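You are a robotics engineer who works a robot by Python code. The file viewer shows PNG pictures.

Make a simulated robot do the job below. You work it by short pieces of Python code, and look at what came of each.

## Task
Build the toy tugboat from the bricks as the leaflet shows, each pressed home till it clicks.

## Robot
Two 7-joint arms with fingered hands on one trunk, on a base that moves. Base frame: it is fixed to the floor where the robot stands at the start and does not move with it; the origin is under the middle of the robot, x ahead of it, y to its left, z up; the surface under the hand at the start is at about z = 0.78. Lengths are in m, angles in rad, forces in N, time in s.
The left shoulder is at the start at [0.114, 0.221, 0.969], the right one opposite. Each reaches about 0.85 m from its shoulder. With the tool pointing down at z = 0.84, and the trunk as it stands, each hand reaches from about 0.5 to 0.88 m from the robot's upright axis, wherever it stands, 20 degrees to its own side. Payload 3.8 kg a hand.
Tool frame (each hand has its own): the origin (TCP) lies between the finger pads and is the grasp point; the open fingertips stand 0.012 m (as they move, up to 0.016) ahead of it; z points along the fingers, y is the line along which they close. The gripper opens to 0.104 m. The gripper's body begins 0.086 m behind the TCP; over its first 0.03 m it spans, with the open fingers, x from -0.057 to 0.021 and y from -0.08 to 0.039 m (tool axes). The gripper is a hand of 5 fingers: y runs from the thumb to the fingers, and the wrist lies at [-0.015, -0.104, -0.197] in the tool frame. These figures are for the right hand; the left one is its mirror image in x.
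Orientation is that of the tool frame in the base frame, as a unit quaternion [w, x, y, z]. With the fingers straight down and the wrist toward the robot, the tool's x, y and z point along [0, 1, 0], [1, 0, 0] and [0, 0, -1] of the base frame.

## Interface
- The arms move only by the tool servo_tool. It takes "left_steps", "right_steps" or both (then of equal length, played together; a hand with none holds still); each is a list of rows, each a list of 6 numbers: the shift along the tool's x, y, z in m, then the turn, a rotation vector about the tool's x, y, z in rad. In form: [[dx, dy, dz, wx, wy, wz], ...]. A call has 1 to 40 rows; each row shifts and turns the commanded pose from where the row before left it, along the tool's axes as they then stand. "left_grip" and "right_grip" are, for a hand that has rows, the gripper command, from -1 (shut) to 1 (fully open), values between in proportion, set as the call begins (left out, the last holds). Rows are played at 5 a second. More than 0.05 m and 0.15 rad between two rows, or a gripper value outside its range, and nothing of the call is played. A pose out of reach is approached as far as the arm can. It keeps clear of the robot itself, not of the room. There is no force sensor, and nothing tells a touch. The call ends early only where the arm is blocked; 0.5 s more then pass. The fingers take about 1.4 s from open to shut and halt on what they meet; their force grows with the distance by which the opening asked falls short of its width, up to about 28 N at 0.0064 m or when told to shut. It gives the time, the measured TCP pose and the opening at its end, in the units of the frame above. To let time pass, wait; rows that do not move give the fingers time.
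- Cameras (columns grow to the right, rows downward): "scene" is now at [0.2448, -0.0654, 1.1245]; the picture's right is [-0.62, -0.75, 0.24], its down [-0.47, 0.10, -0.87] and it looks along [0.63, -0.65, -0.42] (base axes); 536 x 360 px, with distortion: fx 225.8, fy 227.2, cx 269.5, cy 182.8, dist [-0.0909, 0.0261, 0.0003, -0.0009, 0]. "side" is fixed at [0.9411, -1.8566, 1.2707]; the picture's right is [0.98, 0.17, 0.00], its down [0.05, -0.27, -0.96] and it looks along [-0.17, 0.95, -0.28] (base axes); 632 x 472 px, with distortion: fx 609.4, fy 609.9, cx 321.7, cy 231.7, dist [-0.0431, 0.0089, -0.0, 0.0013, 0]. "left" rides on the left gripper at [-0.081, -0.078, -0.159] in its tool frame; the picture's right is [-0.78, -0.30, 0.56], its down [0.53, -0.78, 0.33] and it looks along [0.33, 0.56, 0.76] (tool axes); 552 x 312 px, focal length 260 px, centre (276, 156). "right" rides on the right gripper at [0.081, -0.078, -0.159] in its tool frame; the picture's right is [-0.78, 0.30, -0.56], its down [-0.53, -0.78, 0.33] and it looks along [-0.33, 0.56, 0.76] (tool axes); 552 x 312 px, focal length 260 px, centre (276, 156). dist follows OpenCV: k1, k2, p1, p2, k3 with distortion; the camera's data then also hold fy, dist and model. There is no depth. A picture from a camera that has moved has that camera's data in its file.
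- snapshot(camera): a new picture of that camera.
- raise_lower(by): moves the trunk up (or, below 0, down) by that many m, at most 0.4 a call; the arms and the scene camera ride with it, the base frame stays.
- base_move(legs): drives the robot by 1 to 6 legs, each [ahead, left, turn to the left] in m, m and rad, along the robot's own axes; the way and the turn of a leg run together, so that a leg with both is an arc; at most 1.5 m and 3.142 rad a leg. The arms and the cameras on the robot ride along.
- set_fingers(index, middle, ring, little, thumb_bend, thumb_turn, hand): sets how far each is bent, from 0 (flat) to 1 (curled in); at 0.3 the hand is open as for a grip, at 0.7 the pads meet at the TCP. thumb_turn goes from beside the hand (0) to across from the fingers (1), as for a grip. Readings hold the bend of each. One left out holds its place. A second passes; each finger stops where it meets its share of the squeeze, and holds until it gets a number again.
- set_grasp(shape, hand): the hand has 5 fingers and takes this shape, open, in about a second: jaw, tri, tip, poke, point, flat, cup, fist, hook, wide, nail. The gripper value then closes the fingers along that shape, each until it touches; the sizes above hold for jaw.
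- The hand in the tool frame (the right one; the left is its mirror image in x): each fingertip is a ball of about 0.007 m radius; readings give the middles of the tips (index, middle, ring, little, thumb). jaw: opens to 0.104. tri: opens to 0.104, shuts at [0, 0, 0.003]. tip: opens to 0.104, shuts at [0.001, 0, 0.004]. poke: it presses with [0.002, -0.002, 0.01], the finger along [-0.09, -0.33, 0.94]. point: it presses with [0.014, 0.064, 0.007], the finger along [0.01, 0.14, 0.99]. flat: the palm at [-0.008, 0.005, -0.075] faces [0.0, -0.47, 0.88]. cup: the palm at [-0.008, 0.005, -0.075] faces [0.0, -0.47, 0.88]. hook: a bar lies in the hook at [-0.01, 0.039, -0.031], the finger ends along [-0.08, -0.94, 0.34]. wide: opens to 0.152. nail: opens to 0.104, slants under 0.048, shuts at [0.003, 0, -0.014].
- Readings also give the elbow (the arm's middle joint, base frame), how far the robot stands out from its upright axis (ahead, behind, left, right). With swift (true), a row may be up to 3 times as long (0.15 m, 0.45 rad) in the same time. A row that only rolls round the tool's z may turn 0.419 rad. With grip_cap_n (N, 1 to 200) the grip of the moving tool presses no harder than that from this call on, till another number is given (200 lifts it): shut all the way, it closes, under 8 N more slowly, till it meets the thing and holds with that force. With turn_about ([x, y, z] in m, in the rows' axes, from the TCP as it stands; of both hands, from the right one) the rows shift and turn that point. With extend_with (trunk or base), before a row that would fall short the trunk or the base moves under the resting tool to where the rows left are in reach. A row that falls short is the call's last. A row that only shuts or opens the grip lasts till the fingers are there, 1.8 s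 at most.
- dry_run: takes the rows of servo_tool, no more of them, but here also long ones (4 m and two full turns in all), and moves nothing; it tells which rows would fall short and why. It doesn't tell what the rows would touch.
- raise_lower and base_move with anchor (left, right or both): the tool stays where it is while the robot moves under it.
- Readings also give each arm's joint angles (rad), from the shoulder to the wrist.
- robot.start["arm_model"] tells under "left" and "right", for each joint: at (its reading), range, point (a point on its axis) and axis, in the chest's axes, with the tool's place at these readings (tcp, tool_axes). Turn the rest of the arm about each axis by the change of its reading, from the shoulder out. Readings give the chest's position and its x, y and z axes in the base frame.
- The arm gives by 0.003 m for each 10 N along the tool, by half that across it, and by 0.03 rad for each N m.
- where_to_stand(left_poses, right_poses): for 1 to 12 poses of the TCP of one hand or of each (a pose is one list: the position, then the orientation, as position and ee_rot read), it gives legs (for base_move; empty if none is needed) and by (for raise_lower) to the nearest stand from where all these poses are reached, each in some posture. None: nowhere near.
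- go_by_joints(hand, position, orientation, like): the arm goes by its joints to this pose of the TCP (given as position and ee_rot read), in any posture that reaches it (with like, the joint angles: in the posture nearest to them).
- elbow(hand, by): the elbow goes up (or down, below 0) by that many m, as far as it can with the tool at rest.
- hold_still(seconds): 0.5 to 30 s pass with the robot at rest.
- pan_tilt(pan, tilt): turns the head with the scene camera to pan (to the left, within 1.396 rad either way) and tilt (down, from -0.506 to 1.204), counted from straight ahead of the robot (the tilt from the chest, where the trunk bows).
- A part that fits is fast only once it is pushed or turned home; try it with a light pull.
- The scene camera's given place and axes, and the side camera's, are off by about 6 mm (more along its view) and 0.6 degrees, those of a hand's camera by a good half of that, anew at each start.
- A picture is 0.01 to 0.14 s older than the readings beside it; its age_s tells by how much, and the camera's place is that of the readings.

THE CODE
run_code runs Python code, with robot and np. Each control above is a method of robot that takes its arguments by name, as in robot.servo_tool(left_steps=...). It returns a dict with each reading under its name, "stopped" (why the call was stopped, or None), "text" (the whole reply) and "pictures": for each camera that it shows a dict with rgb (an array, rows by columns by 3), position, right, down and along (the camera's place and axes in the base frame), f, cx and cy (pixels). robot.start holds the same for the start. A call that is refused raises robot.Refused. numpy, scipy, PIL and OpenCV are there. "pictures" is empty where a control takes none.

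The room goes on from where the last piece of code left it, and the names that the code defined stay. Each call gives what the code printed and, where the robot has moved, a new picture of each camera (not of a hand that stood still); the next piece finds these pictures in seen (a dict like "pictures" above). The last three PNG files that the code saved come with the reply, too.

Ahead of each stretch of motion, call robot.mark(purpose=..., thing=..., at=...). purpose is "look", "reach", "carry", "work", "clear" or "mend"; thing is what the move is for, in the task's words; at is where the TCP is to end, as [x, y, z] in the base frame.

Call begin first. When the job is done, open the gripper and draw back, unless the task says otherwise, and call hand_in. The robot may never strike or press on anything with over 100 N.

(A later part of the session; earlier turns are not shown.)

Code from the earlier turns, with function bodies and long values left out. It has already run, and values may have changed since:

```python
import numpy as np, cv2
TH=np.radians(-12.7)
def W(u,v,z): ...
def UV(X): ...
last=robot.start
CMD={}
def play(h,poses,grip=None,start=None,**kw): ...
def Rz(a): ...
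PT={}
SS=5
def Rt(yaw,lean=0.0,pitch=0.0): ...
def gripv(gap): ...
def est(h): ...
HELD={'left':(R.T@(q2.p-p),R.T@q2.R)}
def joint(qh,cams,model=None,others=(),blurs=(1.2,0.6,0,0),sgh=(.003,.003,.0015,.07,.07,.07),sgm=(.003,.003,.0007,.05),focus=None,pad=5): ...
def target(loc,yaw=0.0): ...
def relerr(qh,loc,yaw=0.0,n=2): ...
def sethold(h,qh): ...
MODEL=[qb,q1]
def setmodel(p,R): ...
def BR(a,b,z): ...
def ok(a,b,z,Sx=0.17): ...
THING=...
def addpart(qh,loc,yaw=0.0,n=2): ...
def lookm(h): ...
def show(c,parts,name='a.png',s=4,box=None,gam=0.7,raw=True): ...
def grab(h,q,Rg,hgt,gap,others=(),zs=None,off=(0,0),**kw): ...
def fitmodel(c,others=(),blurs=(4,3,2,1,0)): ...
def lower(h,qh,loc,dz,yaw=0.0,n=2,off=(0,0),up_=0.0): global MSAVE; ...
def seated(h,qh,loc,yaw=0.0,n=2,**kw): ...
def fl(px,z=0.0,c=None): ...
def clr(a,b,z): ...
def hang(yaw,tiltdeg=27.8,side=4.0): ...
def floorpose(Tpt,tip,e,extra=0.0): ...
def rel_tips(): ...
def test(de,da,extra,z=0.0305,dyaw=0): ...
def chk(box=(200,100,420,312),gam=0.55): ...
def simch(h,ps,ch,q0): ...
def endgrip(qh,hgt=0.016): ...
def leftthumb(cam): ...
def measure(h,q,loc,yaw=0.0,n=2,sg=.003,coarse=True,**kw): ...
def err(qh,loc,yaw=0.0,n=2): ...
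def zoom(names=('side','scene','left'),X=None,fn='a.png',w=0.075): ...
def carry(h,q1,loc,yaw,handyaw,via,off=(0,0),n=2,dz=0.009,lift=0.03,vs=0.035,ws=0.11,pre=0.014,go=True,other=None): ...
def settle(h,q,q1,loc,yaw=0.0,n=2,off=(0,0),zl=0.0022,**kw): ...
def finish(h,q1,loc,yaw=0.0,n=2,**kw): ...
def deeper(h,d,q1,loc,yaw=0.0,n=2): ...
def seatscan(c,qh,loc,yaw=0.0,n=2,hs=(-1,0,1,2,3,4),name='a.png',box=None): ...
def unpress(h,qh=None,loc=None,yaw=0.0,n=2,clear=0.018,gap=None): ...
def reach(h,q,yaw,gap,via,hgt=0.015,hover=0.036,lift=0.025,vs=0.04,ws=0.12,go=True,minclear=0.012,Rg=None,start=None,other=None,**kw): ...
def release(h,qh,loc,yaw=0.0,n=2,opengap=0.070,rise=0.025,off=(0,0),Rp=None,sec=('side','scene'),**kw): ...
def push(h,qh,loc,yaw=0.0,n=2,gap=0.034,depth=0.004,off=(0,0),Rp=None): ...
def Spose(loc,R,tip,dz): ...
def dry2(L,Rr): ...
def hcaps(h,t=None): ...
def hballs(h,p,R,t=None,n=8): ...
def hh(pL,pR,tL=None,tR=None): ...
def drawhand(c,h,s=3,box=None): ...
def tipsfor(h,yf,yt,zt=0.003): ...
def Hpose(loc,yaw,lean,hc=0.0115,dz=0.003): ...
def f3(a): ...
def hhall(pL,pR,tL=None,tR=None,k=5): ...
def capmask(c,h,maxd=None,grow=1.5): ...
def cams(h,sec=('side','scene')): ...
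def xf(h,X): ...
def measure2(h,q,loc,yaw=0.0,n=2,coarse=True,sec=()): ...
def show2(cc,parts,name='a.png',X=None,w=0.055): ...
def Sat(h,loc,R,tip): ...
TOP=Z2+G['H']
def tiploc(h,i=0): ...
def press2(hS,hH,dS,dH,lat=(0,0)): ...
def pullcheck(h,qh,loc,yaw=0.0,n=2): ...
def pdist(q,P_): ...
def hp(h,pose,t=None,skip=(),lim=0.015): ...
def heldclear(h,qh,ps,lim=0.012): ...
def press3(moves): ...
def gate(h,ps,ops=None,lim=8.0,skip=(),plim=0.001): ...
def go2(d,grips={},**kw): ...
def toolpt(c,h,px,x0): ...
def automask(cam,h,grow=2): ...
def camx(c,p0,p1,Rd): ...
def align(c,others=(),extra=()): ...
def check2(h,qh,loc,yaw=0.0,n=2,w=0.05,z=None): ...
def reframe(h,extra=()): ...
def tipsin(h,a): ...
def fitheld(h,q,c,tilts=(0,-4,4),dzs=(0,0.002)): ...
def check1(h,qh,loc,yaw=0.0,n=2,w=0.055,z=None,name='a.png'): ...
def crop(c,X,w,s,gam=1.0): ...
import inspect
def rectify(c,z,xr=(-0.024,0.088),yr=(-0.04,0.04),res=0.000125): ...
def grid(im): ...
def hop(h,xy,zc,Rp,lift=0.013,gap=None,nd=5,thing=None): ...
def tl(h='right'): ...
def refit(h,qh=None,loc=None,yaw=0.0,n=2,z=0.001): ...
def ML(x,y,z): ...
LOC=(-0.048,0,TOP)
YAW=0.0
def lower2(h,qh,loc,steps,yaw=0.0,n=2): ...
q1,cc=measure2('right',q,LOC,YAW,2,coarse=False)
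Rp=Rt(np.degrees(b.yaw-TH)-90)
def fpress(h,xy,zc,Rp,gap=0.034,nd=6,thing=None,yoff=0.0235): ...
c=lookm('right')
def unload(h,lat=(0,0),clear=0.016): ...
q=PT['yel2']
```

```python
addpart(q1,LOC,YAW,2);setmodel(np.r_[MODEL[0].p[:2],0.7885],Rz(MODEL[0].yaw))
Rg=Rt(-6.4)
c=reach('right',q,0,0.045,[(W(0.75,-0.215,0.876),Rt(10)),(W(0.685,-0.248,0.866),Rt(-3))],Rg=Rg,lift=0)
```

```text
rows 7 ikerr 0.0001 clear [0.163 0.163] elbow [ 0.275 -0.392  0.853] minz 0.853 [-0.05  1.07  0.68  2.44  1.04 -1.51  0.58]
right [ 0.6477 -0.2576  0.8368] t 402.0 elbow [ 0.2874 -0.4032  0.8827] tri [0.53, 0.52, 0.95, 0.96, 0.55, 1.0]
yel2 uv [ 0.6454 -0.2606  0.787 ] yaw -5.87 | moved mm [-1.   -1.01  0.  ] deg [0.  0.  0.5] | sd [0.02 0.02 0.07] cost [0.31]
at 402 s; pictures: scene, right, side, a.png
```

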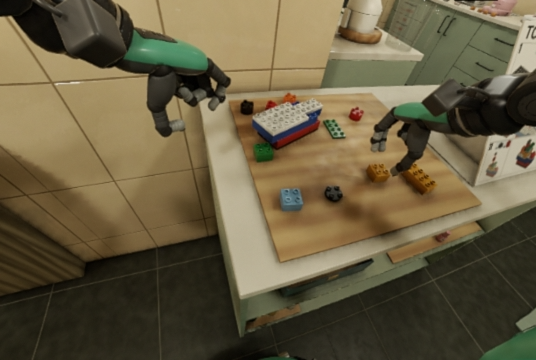

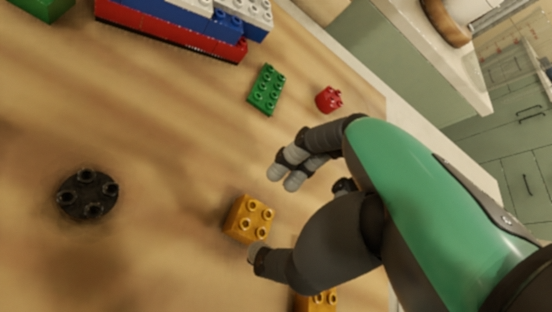

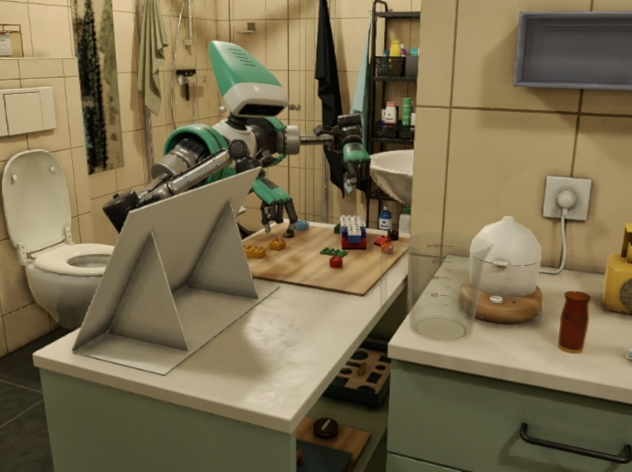

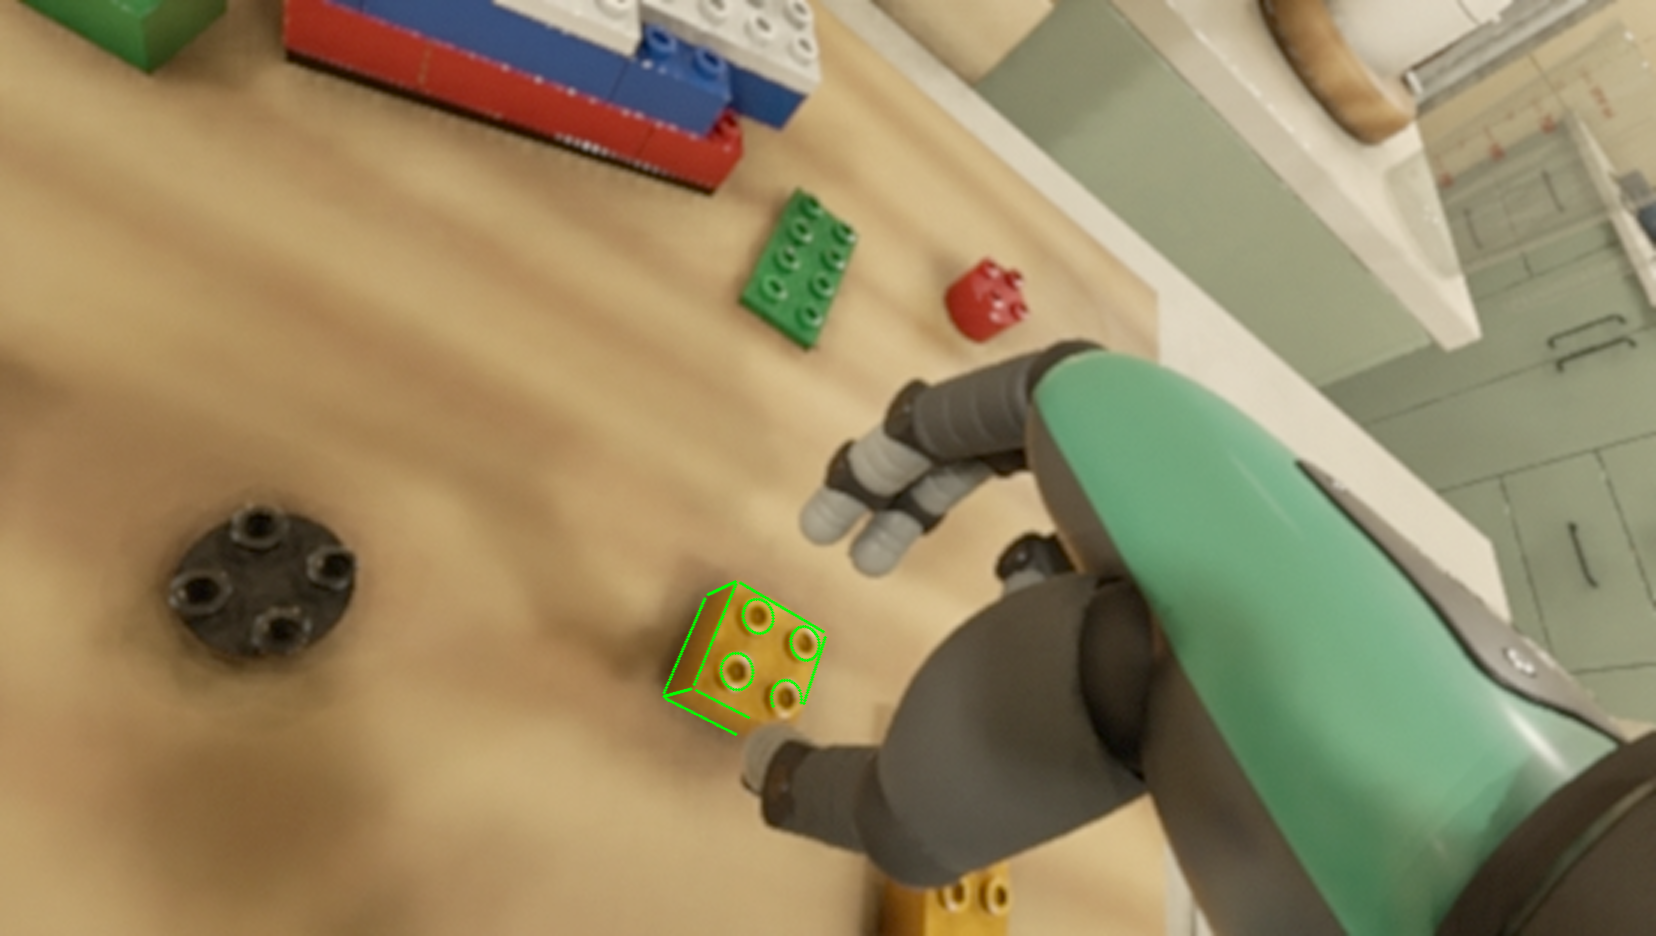

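```python
Rg=Rt(np.degrees(q.yaw-TH))
q1,c=grab('right',q,Rg,0.0155,0.022)
Z3=TOP+0.0064;LOC=(0.032,0,Z3);YAW=0.0;my=np.degrees(MODEL[0].yaw-TH)
show(c,[q1],'b.png')
```

```text
right at [ 0.6467 -0.2595  0.8034] err mm [1.3 1.1 0.9] deg [-0.16 -0.01  0.02] gap 0.0436 t 403.3
yel2 uv [ 0.6449 -0.2604  0.787 ] yaw -5.68 | moved mm [-0.51  0.13  0.  ] deg [0.   0.   0.19] | sd [0.01 0.01 0.07] cost [0.35]
in tool [ 0.1 -0.1 16. ] elbow [ 0.2727 -0.3956  0.8615]
right at [ 0.6473 -0.2591  0.8027] gap 0.0234 t 404.9
[[8.6, 19.6, 4.1], [-8.5, 20.2, 4.5], [0.6, -21.1, 2.9]]
yel2 uv [ 0.646  -0.2617  0.787 ] yaw -7.31 | moved mm [ 1.08 -1.25  0.  ] deg [-1.39 -0.66 -1.64] | sd [0.12 0.09 0.2  0.29 0.14] cost [0.41]
held [-0.9  0.1 15. ]
at 405 s; pictures: scene, right, side, b.png
```

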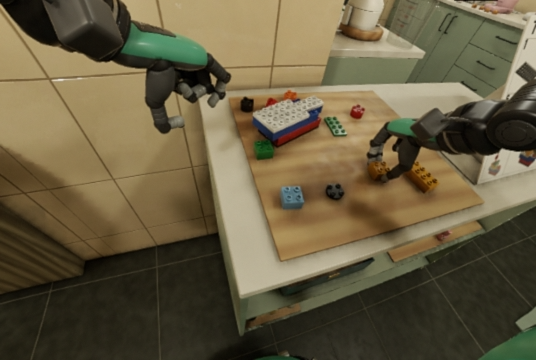

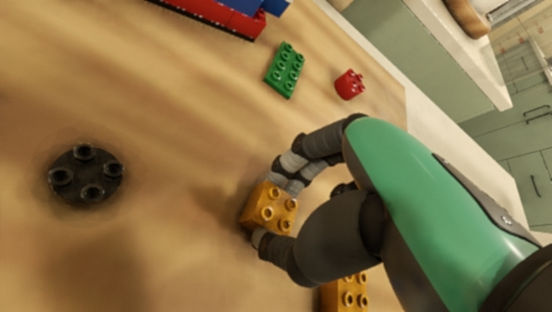

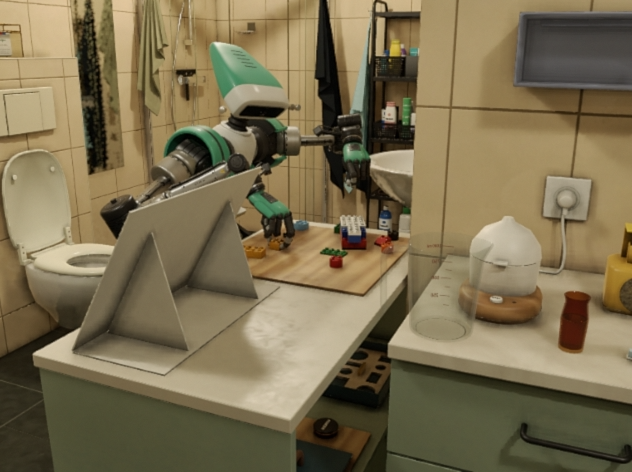

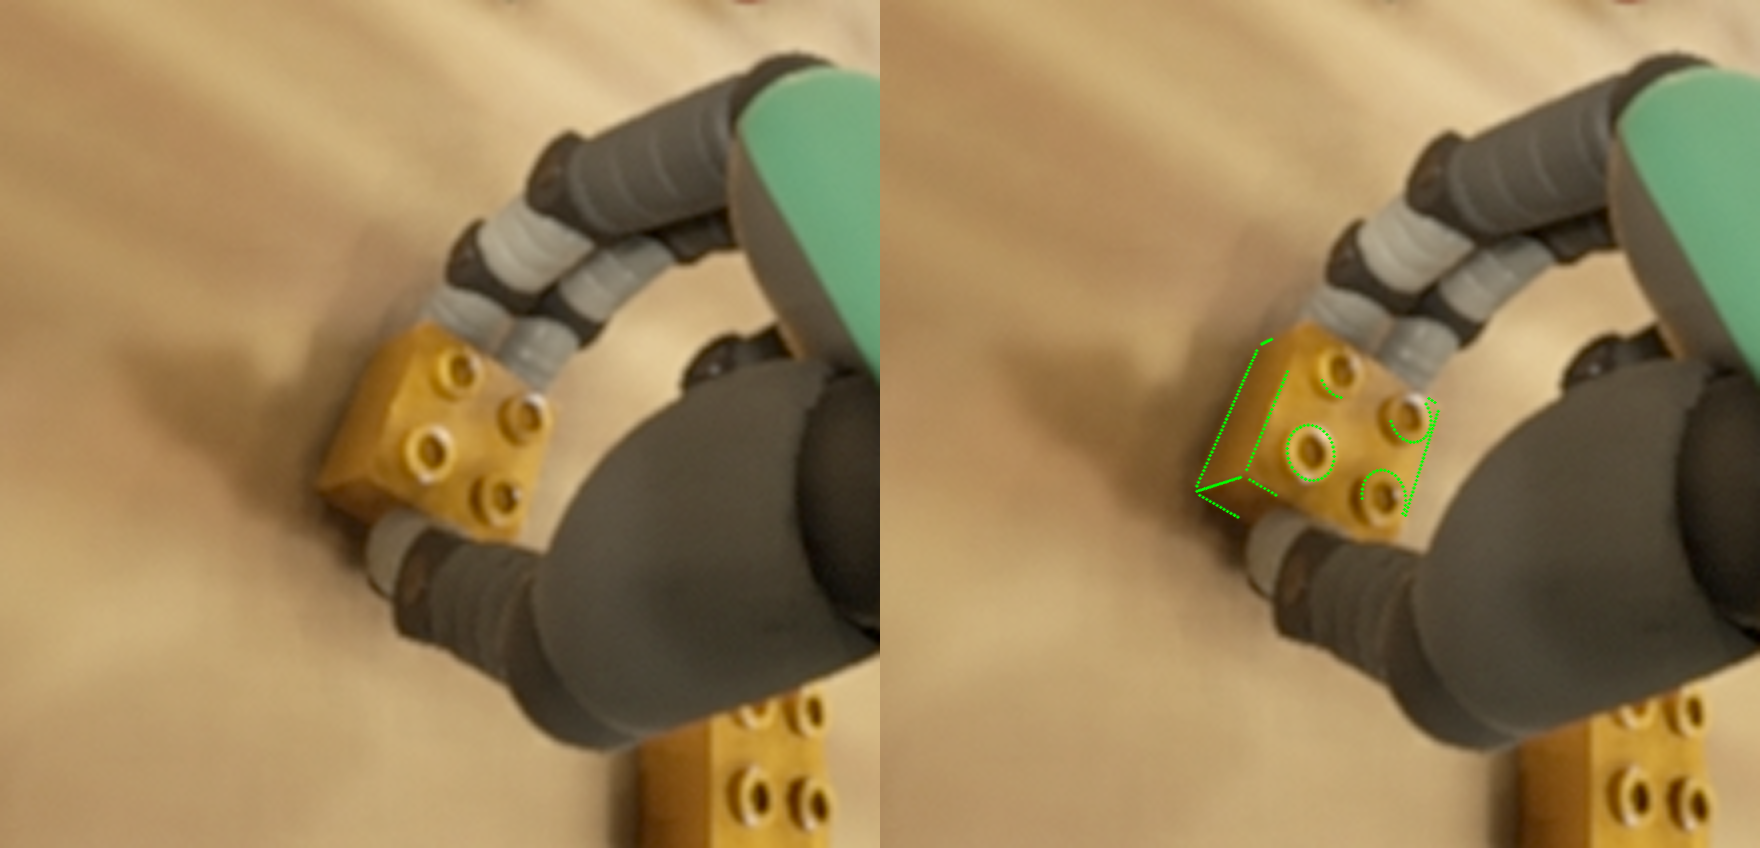

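```python
via=[(W(0.70,-0.205,0.872),Rt(5))]
ps=carry('right',q1,LOC,YAW,my-90,via,n=4,dz=0.010,go=False);gate('right',ps,skip=('yel2',))
carry('right',q1,LOC,YAW,my-90,via,n=4,dz=0.010)
q1,cc=measure2('right',q,LOC,YAW,4);show2(cc,MODEL+[q1])
```

```text
rows 12 ikerr 0.0001 clear [0.162 0.163] elbow [ 0.441 -0.35   1.11 ] minz 0.87 [-0.3   2.21  0.74  1.9   1.82 -0.78  0.38]
hands min 90.5 hits []
rows 12 ikerr 0.0001 clear [0.162 0.163] elbow [ 0.441 -0.35   1.11 ] minz 0.87 [-0.3   2.21  0.74  1.9   1.82 -0.78  0.38]
right [ 0.7929 -0.1028  0.8671] t 407.6 [[8.6, 19.6, 4.1], [-7.9, 20.4, 3.9], [0.6, -21.1, 2.9]] elbow [ 0.442  -0.3534  1.1051]
model [ 0.8065 -0.133   0.7888] 112.6 moved [-0.12 -0.05  0.32] 0.01 | held moved [-1.04 -0.23  0.34] [1.59 1.83 1.22] sd [0.14 0.08 0.21] [0.18 0.23 0.14] cams [] [0.59]
align left [ 1.4  2.2 -3.2] [ 0.15  0.19 -0.03] 0.78
model [ 0.8065 -0.133   0.7887] 112.59 moved [ 0.02 -0.01 -0.08] -0.01 | held moved [-0.81  0.4   1.46] [ 0.31 -0.15  0.09] sd [0.07 0.06 0.11] [0.17 0.17 0.13] cams [-0.2  0.1] [0.59, 0.76]
yel2 vs seat (model axes) mm [ 1.08  3.25 12.52] deg [ 0.86 -2.69  1.28]
held [ 0.5 -1.7 13.3]
at 408 s; pictures: scene, right, side, a.png
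```

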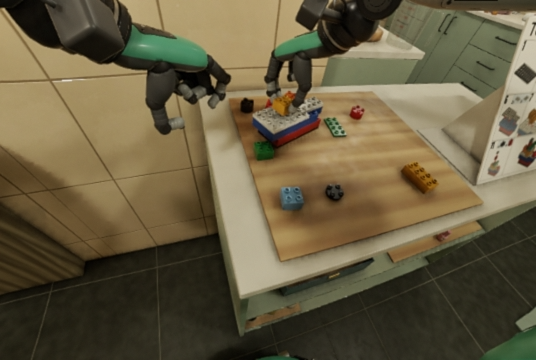

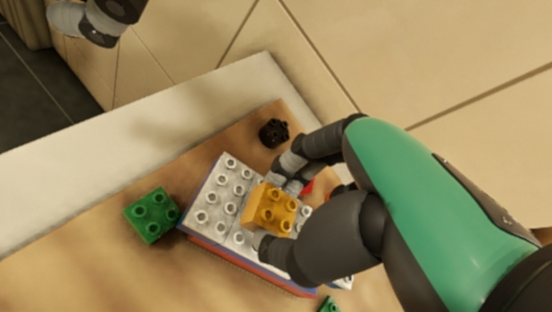

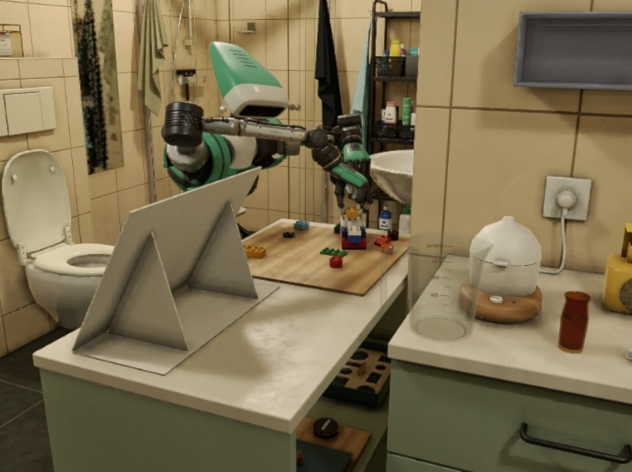

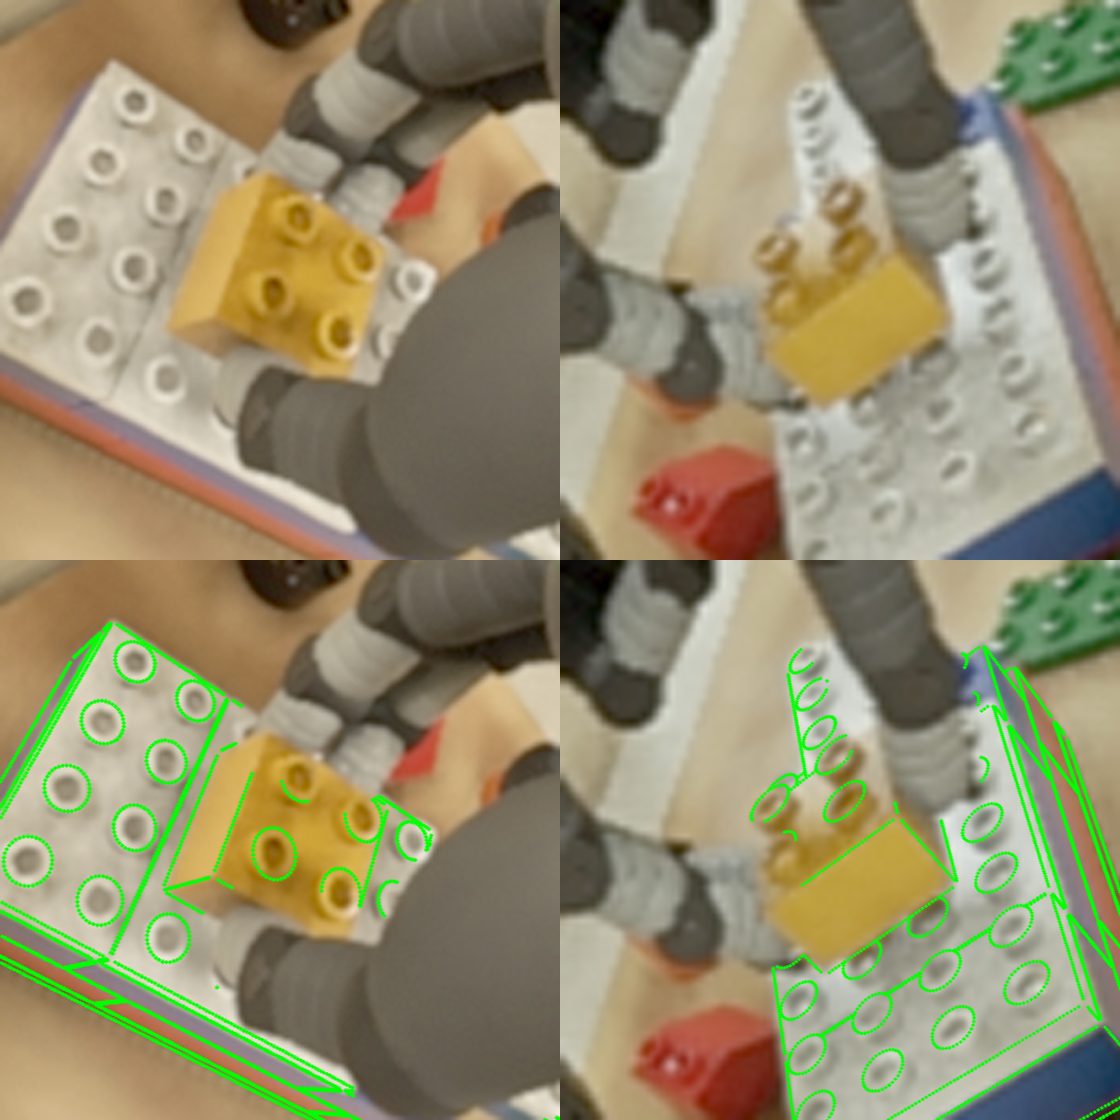

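```python
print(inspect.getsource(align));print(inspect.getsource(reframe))
for k in range(2):
    cc[1]=align(cc[1],[q1]);joint(q1,cc,sgh=(.003,.003,.003,.07,.07,.07),blurs=(2,1.2,0.6,0,0));relerr(q1,LOC,YAW,4)
sethold('right',q1);print(np.round(HELD['right'][0]*1e3,1));show2(cc,MODEL+[q1],w=0.04)
```

```text
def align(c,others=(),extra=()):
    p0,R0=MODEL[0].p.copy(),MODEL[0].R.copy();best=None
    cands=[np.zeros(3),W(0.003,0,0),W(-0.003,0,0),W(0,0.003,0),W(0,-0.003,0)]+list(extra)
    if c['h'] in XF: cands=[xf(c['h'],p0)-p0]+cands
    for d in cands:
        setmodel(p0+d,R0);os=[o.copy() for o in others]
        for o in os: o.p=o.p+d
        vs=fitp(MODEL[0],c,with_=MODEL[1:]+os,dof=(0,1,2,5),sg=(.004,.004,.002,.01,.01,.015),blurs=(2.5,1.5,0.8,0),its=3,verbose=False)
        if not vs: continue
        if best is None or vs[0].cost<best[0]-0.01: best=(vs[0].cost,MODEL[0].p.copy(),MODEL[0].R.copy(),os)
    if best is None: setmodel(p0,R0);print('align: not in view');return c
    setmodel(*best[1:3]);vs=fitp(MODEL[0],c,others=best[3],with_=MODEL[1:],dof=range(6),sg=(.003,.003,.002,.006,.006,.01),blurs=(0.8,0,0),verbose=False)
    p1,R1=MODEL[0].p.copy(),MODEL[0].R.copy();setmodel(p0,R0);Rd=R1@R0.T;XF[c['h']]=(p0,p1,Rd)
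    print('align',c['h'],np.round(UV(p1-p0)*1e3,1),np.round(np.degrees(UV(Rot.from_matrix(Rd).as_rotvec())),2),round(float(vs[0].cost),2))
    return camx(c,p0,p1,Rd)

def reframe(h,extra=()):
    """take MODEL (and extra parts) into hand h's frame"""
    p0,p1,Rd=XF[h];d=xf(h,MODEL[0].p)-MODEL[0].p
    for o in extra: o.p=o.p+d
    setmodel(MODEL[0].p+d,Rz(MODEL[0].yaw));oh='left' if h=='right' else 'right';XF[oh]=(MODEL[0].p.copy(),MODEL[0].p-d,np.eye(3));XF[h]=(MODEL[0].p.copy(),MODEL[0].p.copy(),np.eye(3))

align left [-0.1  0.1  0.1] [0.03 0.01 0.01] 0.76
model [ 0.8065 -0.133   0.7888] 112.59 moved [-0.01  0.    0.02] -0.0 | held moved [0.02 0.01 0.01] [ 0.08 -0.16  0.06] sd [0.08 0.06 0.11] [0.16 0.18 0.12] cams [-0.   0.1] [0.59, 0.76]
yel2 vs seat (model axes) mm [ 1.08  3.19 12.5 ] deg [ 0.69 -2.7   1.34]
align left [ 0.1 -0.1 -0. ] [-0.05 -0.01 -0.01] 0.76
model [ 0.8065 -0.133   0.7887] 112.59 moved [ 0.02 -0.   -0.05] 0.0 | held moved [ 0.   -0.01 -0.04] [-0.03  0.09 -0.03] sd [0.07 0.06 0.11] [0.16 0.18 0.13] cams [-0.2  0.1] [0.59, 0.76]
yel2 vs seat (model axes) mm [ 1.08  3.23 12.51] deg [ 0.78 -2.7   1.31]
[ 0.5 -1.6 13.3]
at 408 s; pictures: a.png
```

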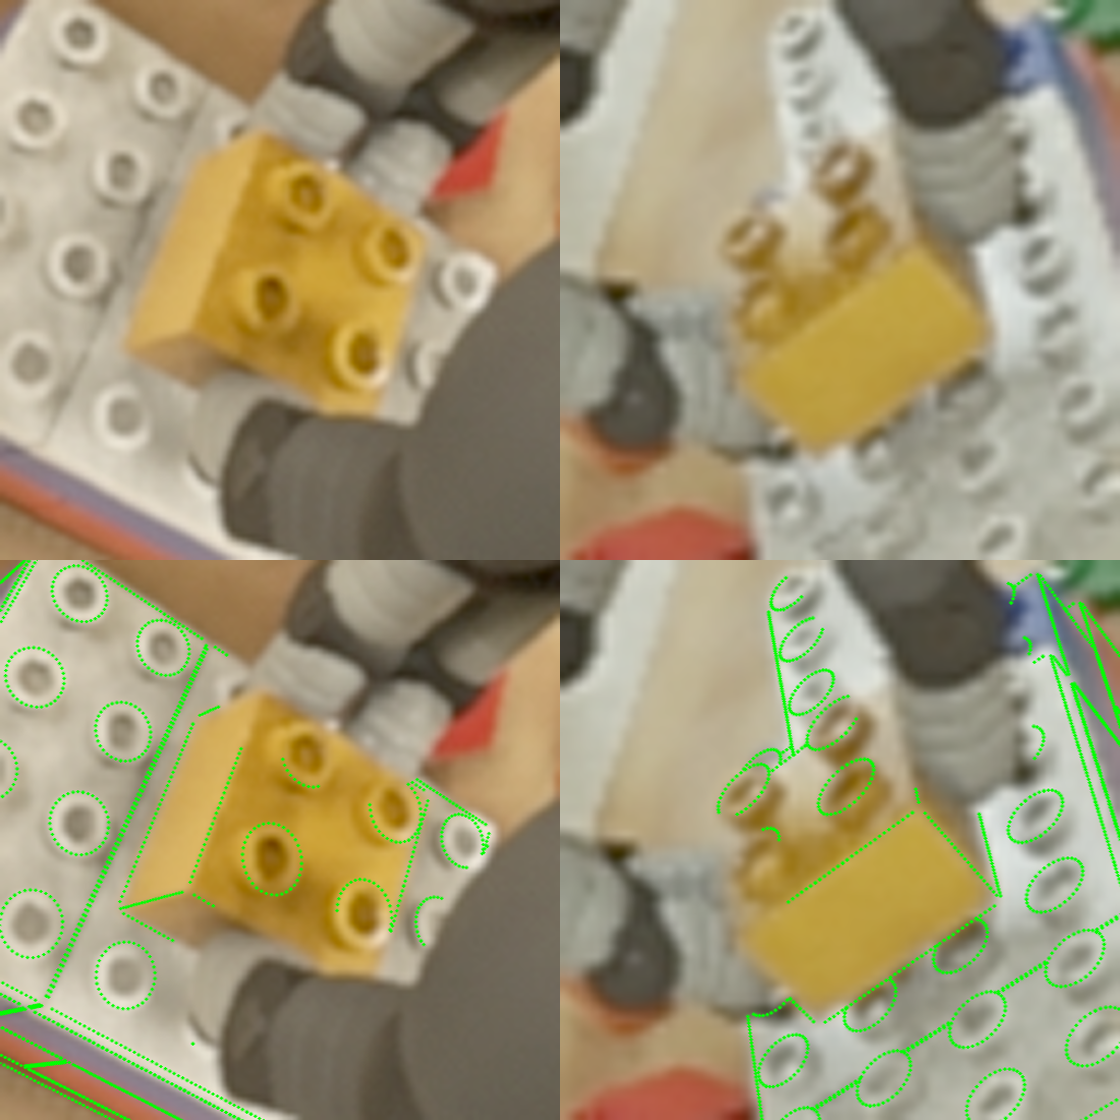

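```python
lower('right',q1,LOC,0.0024,YAW,4,off=(0,0.0002))
q1,cc=measure2('right',q,LOC,YAW,4,coarse=False);show2(cc,MODEL+[q1],w=0.04)
```

```text
right at [ 0.7959 -0.1     0.8589] err mm [0.2 3.2 3.3] deg [ 0.16 -0.54  0.24] gap 0.0253 t 408.6
model [ 0.8061 -0.1321  0.7878] 112.44 moved [-0.44  0.89 -0.92] -0.16 | held moved [ 1.1  -0.75 -1.53] [-0.71 -0.2  -0.87] sd [0.16 0.14 0.25] [0.27 0.28 0.21] cams [] [0.66]
align left [ 2.   0.6 -2.3] [-0.04  0.24 -0.14] 0.85
model [ 0.8061 -0.1321  0.7878] 112.44 moved [ 0.02  0.01 -0.05] 0.01 | held moved [-1.17  0.55  1.52] [ 0.31  0.66 -0.06] sd [0.09 0.09 0.12] [0.23 0.23 0.18] cams [-0.2  0. ] [0.66, 0.84]
yel2 vs seat (model axes) mm [0.09 0.49 4.19] deg [ 0.19  0.35 -0.58]
held [ 0.3 -1.9 13.3]
at 409 s; pictures: scene, right, side, a.png
```

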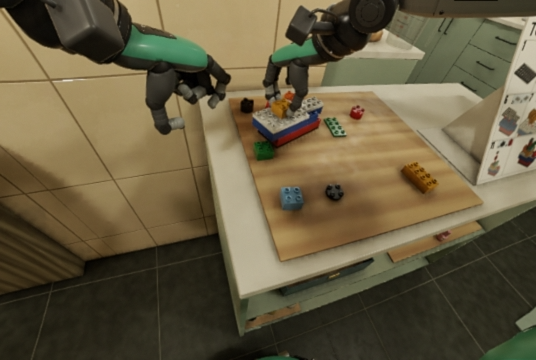

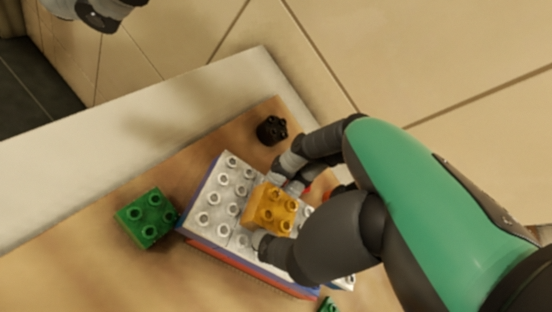

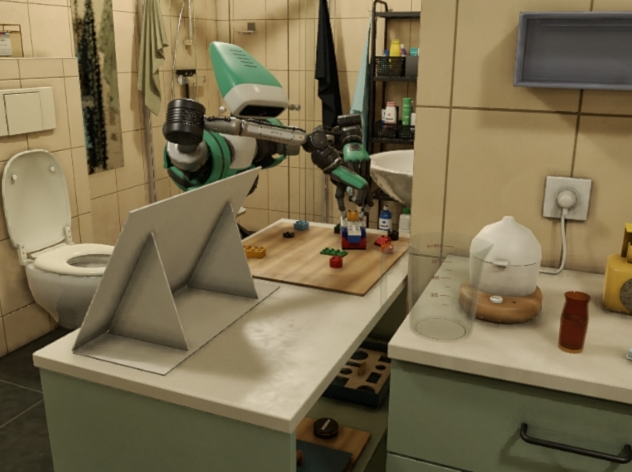

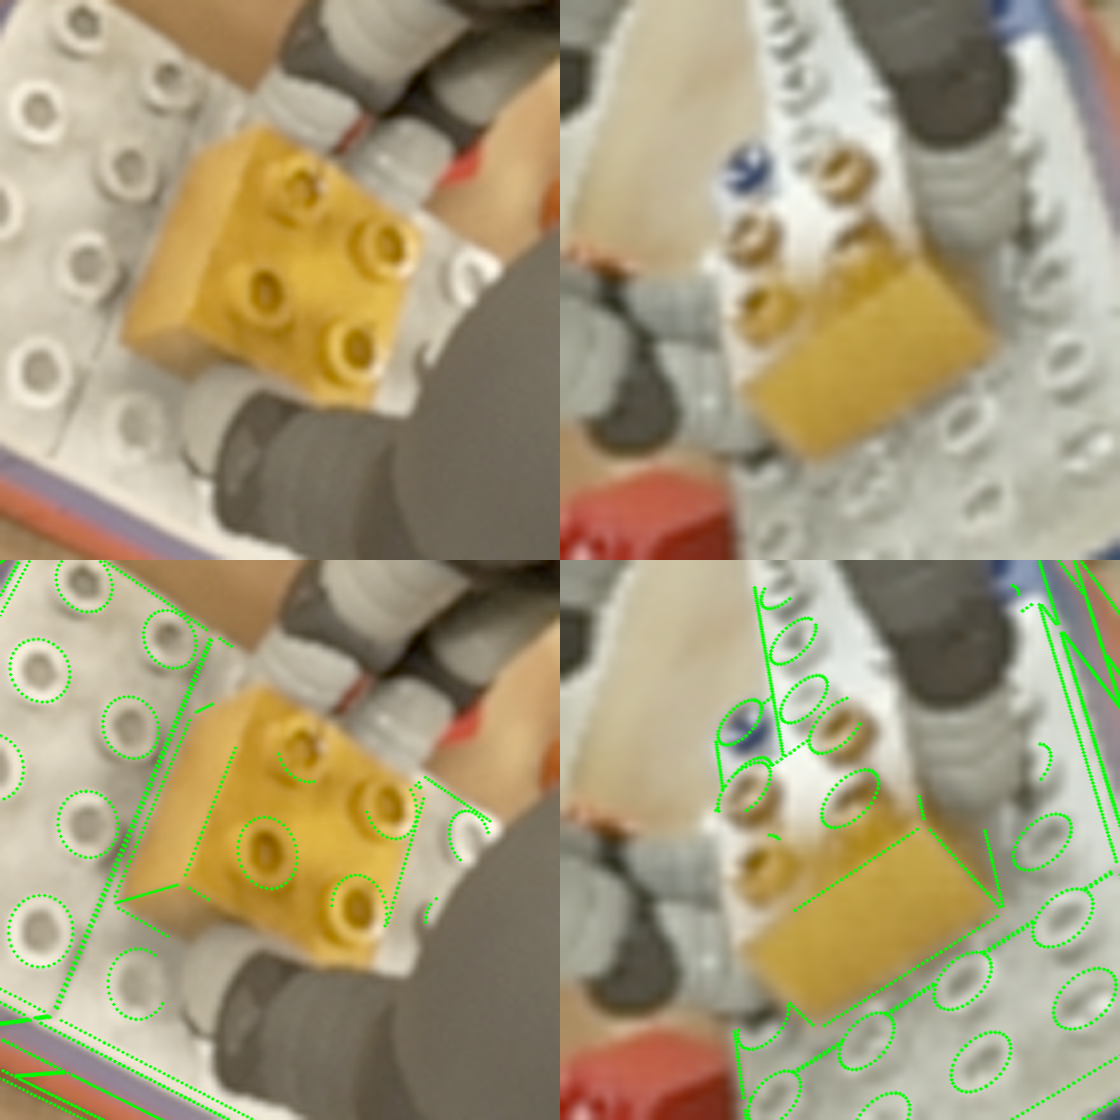

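```python
st=CMD['right'];Rn=Rz(np.radians(0.5))@st[1]
def mm(x,y,z): return MODEL[0].R@np.array([x,y,z])*1e-3
play('right',[(st[0]+mm(0,-0.5,0.5),Rn),(st[0]+mm(-0.1,-0.9,0.2),Rn),(st[0]+mm(-0.1,-0.8,-0.5),Rn)],start=st)
q1,cc=measure2('right',q,LOC,YAW,4,coarse=False);show2(cc,MODEL+[q1],w=0.04)
```

```text
right at [ 0.7961 -0.1002  0.8585] err mm [-0.3  2.7  3.4] deg [ 0.01 -0.58  0.15] gap 0.0262 t 409.3
model [ 0.8055 -0.133   0.7892] 112.59 moved [-0.54 -0.84  1.5 ] 0.15 | held moved [ 0.9  -0.34 -1.1 ] [ 0.11 -0.8   0.48] sd [0.16 0.14 0.25] [0.24 0.24 0.18] cams [] [0.6]
align left [ 2.7  1.2 -4. ] [-0.05  0.15 -0.36] 0.8
model [ 0.8055 -0.133   0.7893] 112.6 moved [-0.02  0.01  0.07] 0.01 | held moved [-1.15  0.5   1.49] [ 0.07  0.69 -0.04] sd [0.09 0.09 0.12] [0.2  0.2  0.16] cams [ 0.1 -0. ] [0.6, 0.79]
yel2 vs seat (model axes) mm [0.27 0.5  3.88] deg [0.06 0.17 0.1 ]
held [ 0.6 -2.  12.9]
at 409 s; pictures: scene, side, a.png
```

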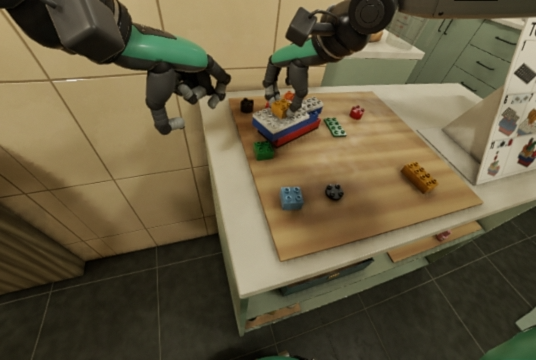

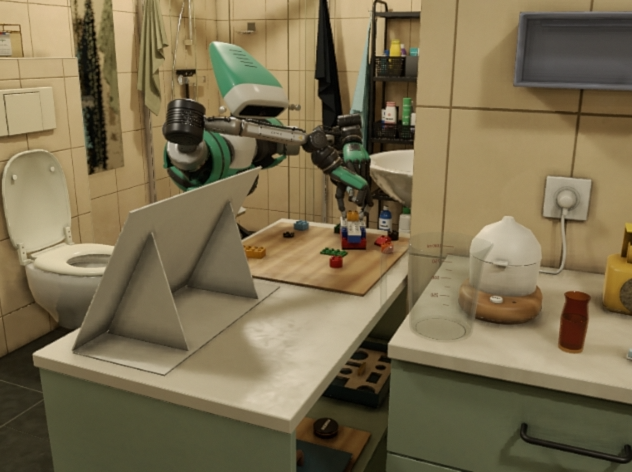

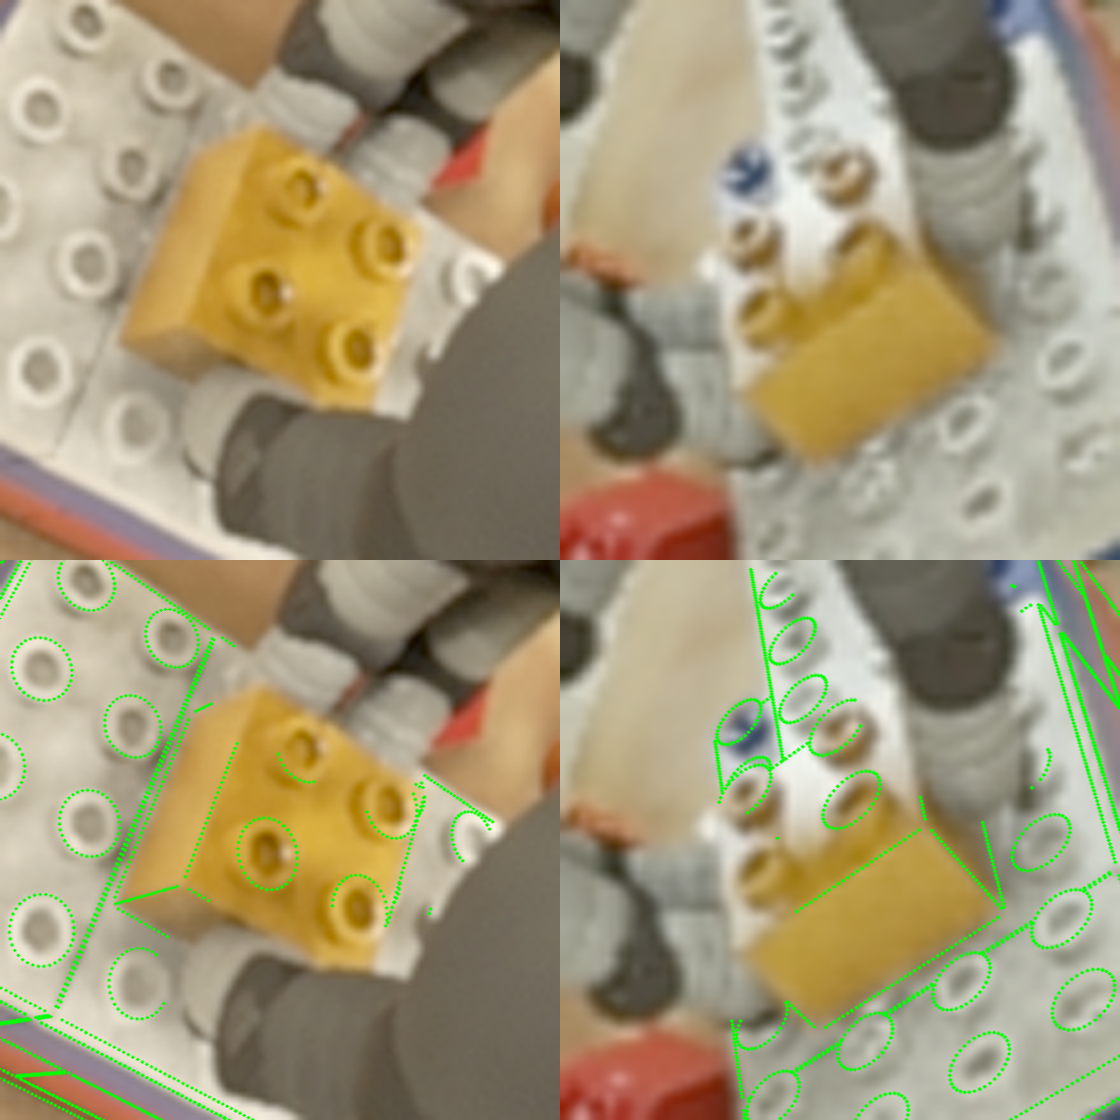

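```python
def letgo(h,qh,loc,yaw=0.0,n=2,gap=0.040,xy=(0,0),Rp=None,rise=0.025,**kw):
    """open, rise straight, and bring index+middle over the part's middle (+xy)"""
    b=MODEL[0];tp,TR=target(loc,yaw);top=tp[2]+qh.h;st=CMD[h];e=est(h)[0]
    if Rp is None: Rp=Rt(np.degrees(np.arctan2(st[1][1,1],st[1][0,1])-TH))
    pc=tp+b.R@[xy[0],xy[1],0]-Rp@[0,gap/2+0.0065,0];pc[2]=top+rise;p0=st[0];dz=pc[2]-p0[2]
    robot.mark(purpose='work',thing=THING[qh.name],at=[float(pc[0]),float(pc[1]),float(top+0.014)])
    ps=[(p0,st[1]),(p0+[0,0,0.12*dz],st[1]),(p0+[0,0,0.55*dz],st[1]),(np.r_[(p0+0.08*(pc-p0))[:2],pc[2]-0.001],st[1]),(np.r_[(p0+0.6*(pc-p0))[:2],pc[2]+0.001],Rp),(pc,Rp)]
    play(h,ps,gripv(gap),start=st,**kw);cc=check1(h,qh,loc,yaw,n,z=0.003,w=0.045);tl(h);return cc
cc=letgo('right',q1,LOC,YAW,4,gap=0.041,Rp=Rt(22.6))
```

```text
right at [ 0.7688 -0.1116  0.8849] err mm [0.6 2.2 0.2] deg [-0.06 -0.36  0.08] gap 0.0418 t 411.8
model [ 0.805  -0.1328  0.7889] 112.38 moved [-0.08  0.02  0.2 ] 0.01 | held moved [-0.09  0.08  0.36] [-0.38 -1.77 -0.2 ] sd [0.21 0.14 0.31] [0.26 0.26 0.21] cams [] [0.69]
yel2 vs seat (model axes) mm [-0.11 -0.28  3.16] deg [-1.49  1.03 -0.21]
0 [41.  -1.7 91.5]
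1 [23.6 -1.  90.4]
4 [31.8 55.6 90.7]
at 412 s; pictures: scene, right, side, a.png
```

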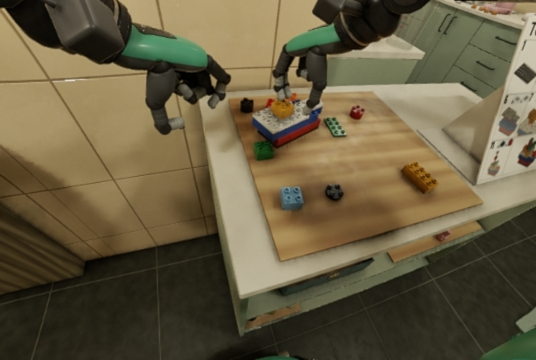

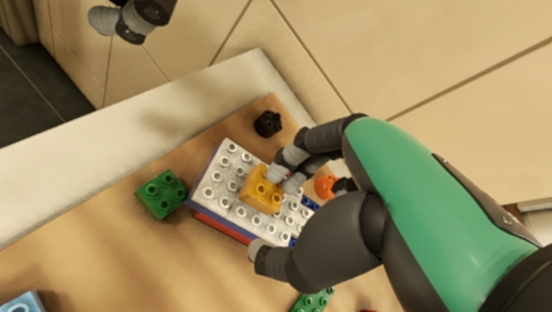

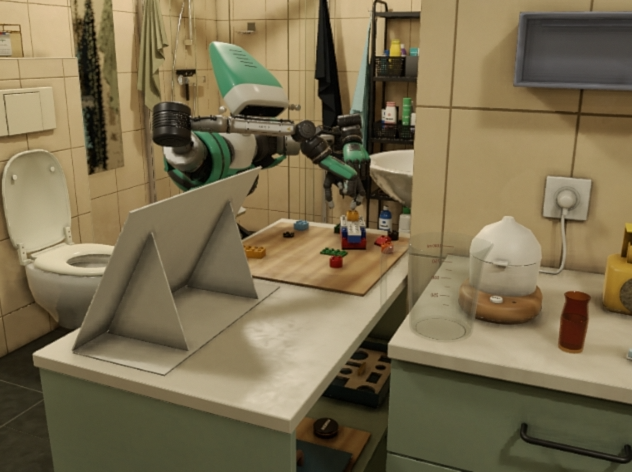

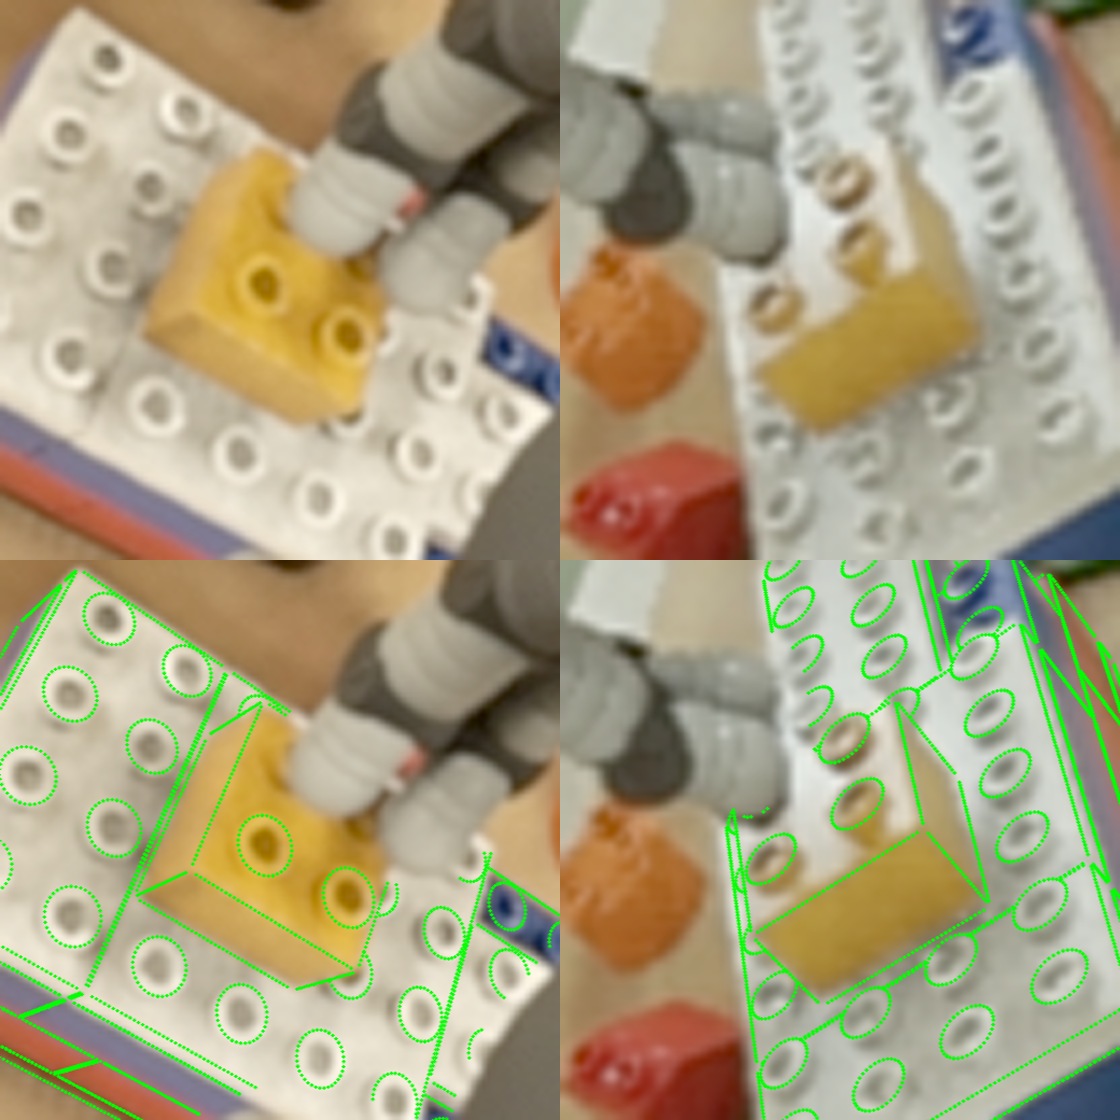

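```python
def down(h,qh,loc,lag,xy=(0,0),k=0.14,ballh=10.5,nd=5):
    """from hovering tips: centre them, touch, then load to `lag` mm beyond the seated height"""
    b=MODEL[0];p,R=est(h);t=np.array(last[h+'_fingertips']);m=b.R.T@(p+R@((t[0]+t[1])/2)-b.p)*1e3
    dx,dy=(loc[0]+xy[0])*1e3-m[0],(loc[1]+xy[1])*1e3-m[1];zc=(loc[2]+qh.h)*1e3+ballh-m[2]
    f=b.R.T@R[:,1];f[2]=0
    ms=[np.array([0.7*dx,0.7*dy,0.45*(zc+3)]),np.array([dx,dy,zc+3])]+[np.array([dx,dy,zc+3-(lag+3)*s])+f*k*lag*s for s in np.linspace(0,1,nd)[1:]]
    print(np.round(ms,1).tolist());press3({h:ms+[ms[-1]]});tl(h)
down('right',q1,LOC,13)
cc=check1('right',q1,LOC,YAW,4,z=0.001,w=0.045)
```

```text
[[-0.2, 0.9, -3.2], [-0.3, 1.4, -7.1], [-0.3, 0.9, -11.1], [-0.3, 0.4, -15.1], [-0.3, -0.0, -19.1], [-0.3, -0.5, -23.1]]
right [ 0.7698 -0.1134  0.8696] lag [ 0.1 -1.   8. ] deg [ 0.35 -1.37  0.04] [[8.0, 25.4, 3.5], [-9.0, 26.0, 2.6], [-0.6, -28.9, 3.7]]
t 413.6
0 [39.4 -0.3 77.8]
1 [22.4 -0.9 78.8]
4 [30.5 54.  76.3]
Traceback (most recent call last):
  File "code16", line 15, in fitp
    x,sd,vs=gn(lambda bl:[(View(c,grp+list(others),focus=grp,blur=bl,pad=pad+int(2*bl),sig=0.7),(lambda x,c=c:c),list(range(len(dof)))) for c in cams],ap,np.zeros(len(dof)),np.array([4e-4]*3+[.015]*3)[dof],np.array(sg)[dof],blurs=blurs,its=its)
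            ~~^^^^^^^^^^^^^^^^^^^^^^^^^^^^^^^^^^^^^^^^^^^^^^^^^^^^^^^^^^^^^^^^^^^^^^^^^^^^^^^^^^^^^^^^^^^^^^^^^^^^^^^^^^^^^^^^^^^^^^^^^^^^^^^^^^^^^^^^^^^^^^^^^^^^^^^^^^^^^^^^^^^^^^^^^^^^^^^^^^^^^^^^^^^^^^^^^^^^^^^^^^^^^^^^^^^^^^^^^^^^^^^^^^^^^^
  File "code14", line 133, in gn
    apply(x);vs=[v for v in mk(bl) if v[0].ok]
                            ~~^^^^
  File "code16", line 15, in <lambda>
    x,sd,vs=gn(lambda bl:[(View(c,grp+list(others),focus=grp,blur=bl,pad=pad+int(2*bl),sig=0.7),(lambda x,c=c:c),list(range(len(dof)))) for c in cams],ap,np.zeros(len(dof)),np.array([4e-4]*3+[.015]*3)[dof],np.array(sg)[dof],blurs=blurs,its=its)
                           ~~~~^^^^^^^^^^^^^^^^^^^^^^^^^^^^^^^^^^^^^^^^^^^^^^^^^^^^^^^^^^^^^^^^
  File "code27", line 15, in __init__
    lf=labels(cam,focus,b,range(len(focus)));m=down((lf>0).astype(np.float32),0.3)>0.3
                                               ~~~~^^^^^^^^^^^^^^^^^^^^^^^^^^^^^^^
TypeError: down() missing 2 required positional arguments: 'loc' and 'lag'
at 414 s; pictures: scene, right, side
```

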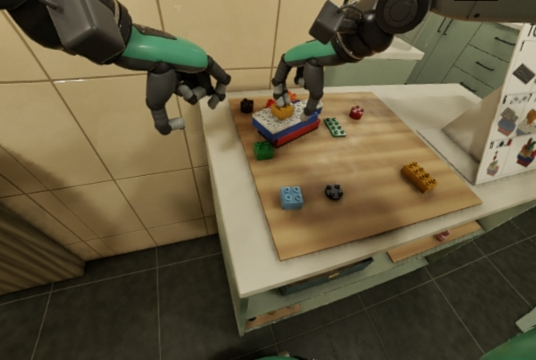

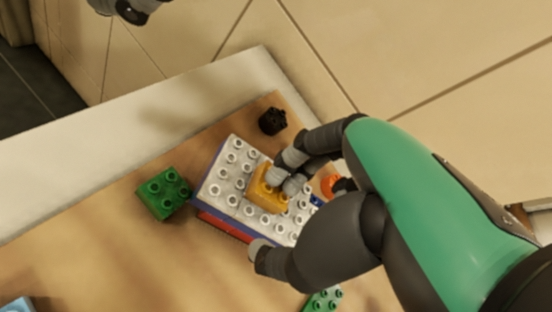

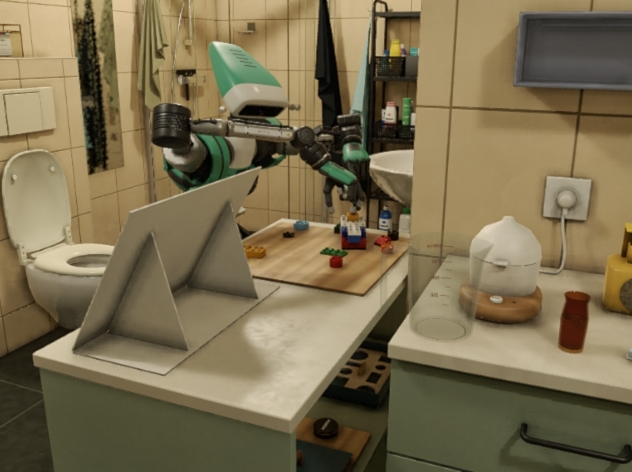

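```python
import linecache
fdown=down
names=set()
def down(im,sig):
    im=cv2.resize(im,(im.shape[1]//SS,im.shape[0]//SS),interpolation=cv2.INTER_AREA)
    return cv2.GaussianBlur(im,(0,0),sig,borderType=cv2.BORDER_REPLICATE)
cc=check1('right',q1,LOC,YAW,4,z=0.001,w=0.045);tl()
```

```text
model [ 0.8059 -0.1339  0.7894] 112.39 moved [-0.08  0.01  0.15] 0.01 | held moved [-1.48  0.8   1.25] [ 0.1  -1.83  0.33] sd [0.19 0.12 0.3 ] [0.29 0.24 0.21] cams [] [0.66]
yel2 vs seat (model axes) mm [1.16 0.7  2.1 ] deg [-1.73  0.6   0.32]
0 [40.8  0.2 77.3]
1 [23.8 -0.5 78.3]
4 [32.  54.4 75.8]
at 414 s; pictures: a.png
```

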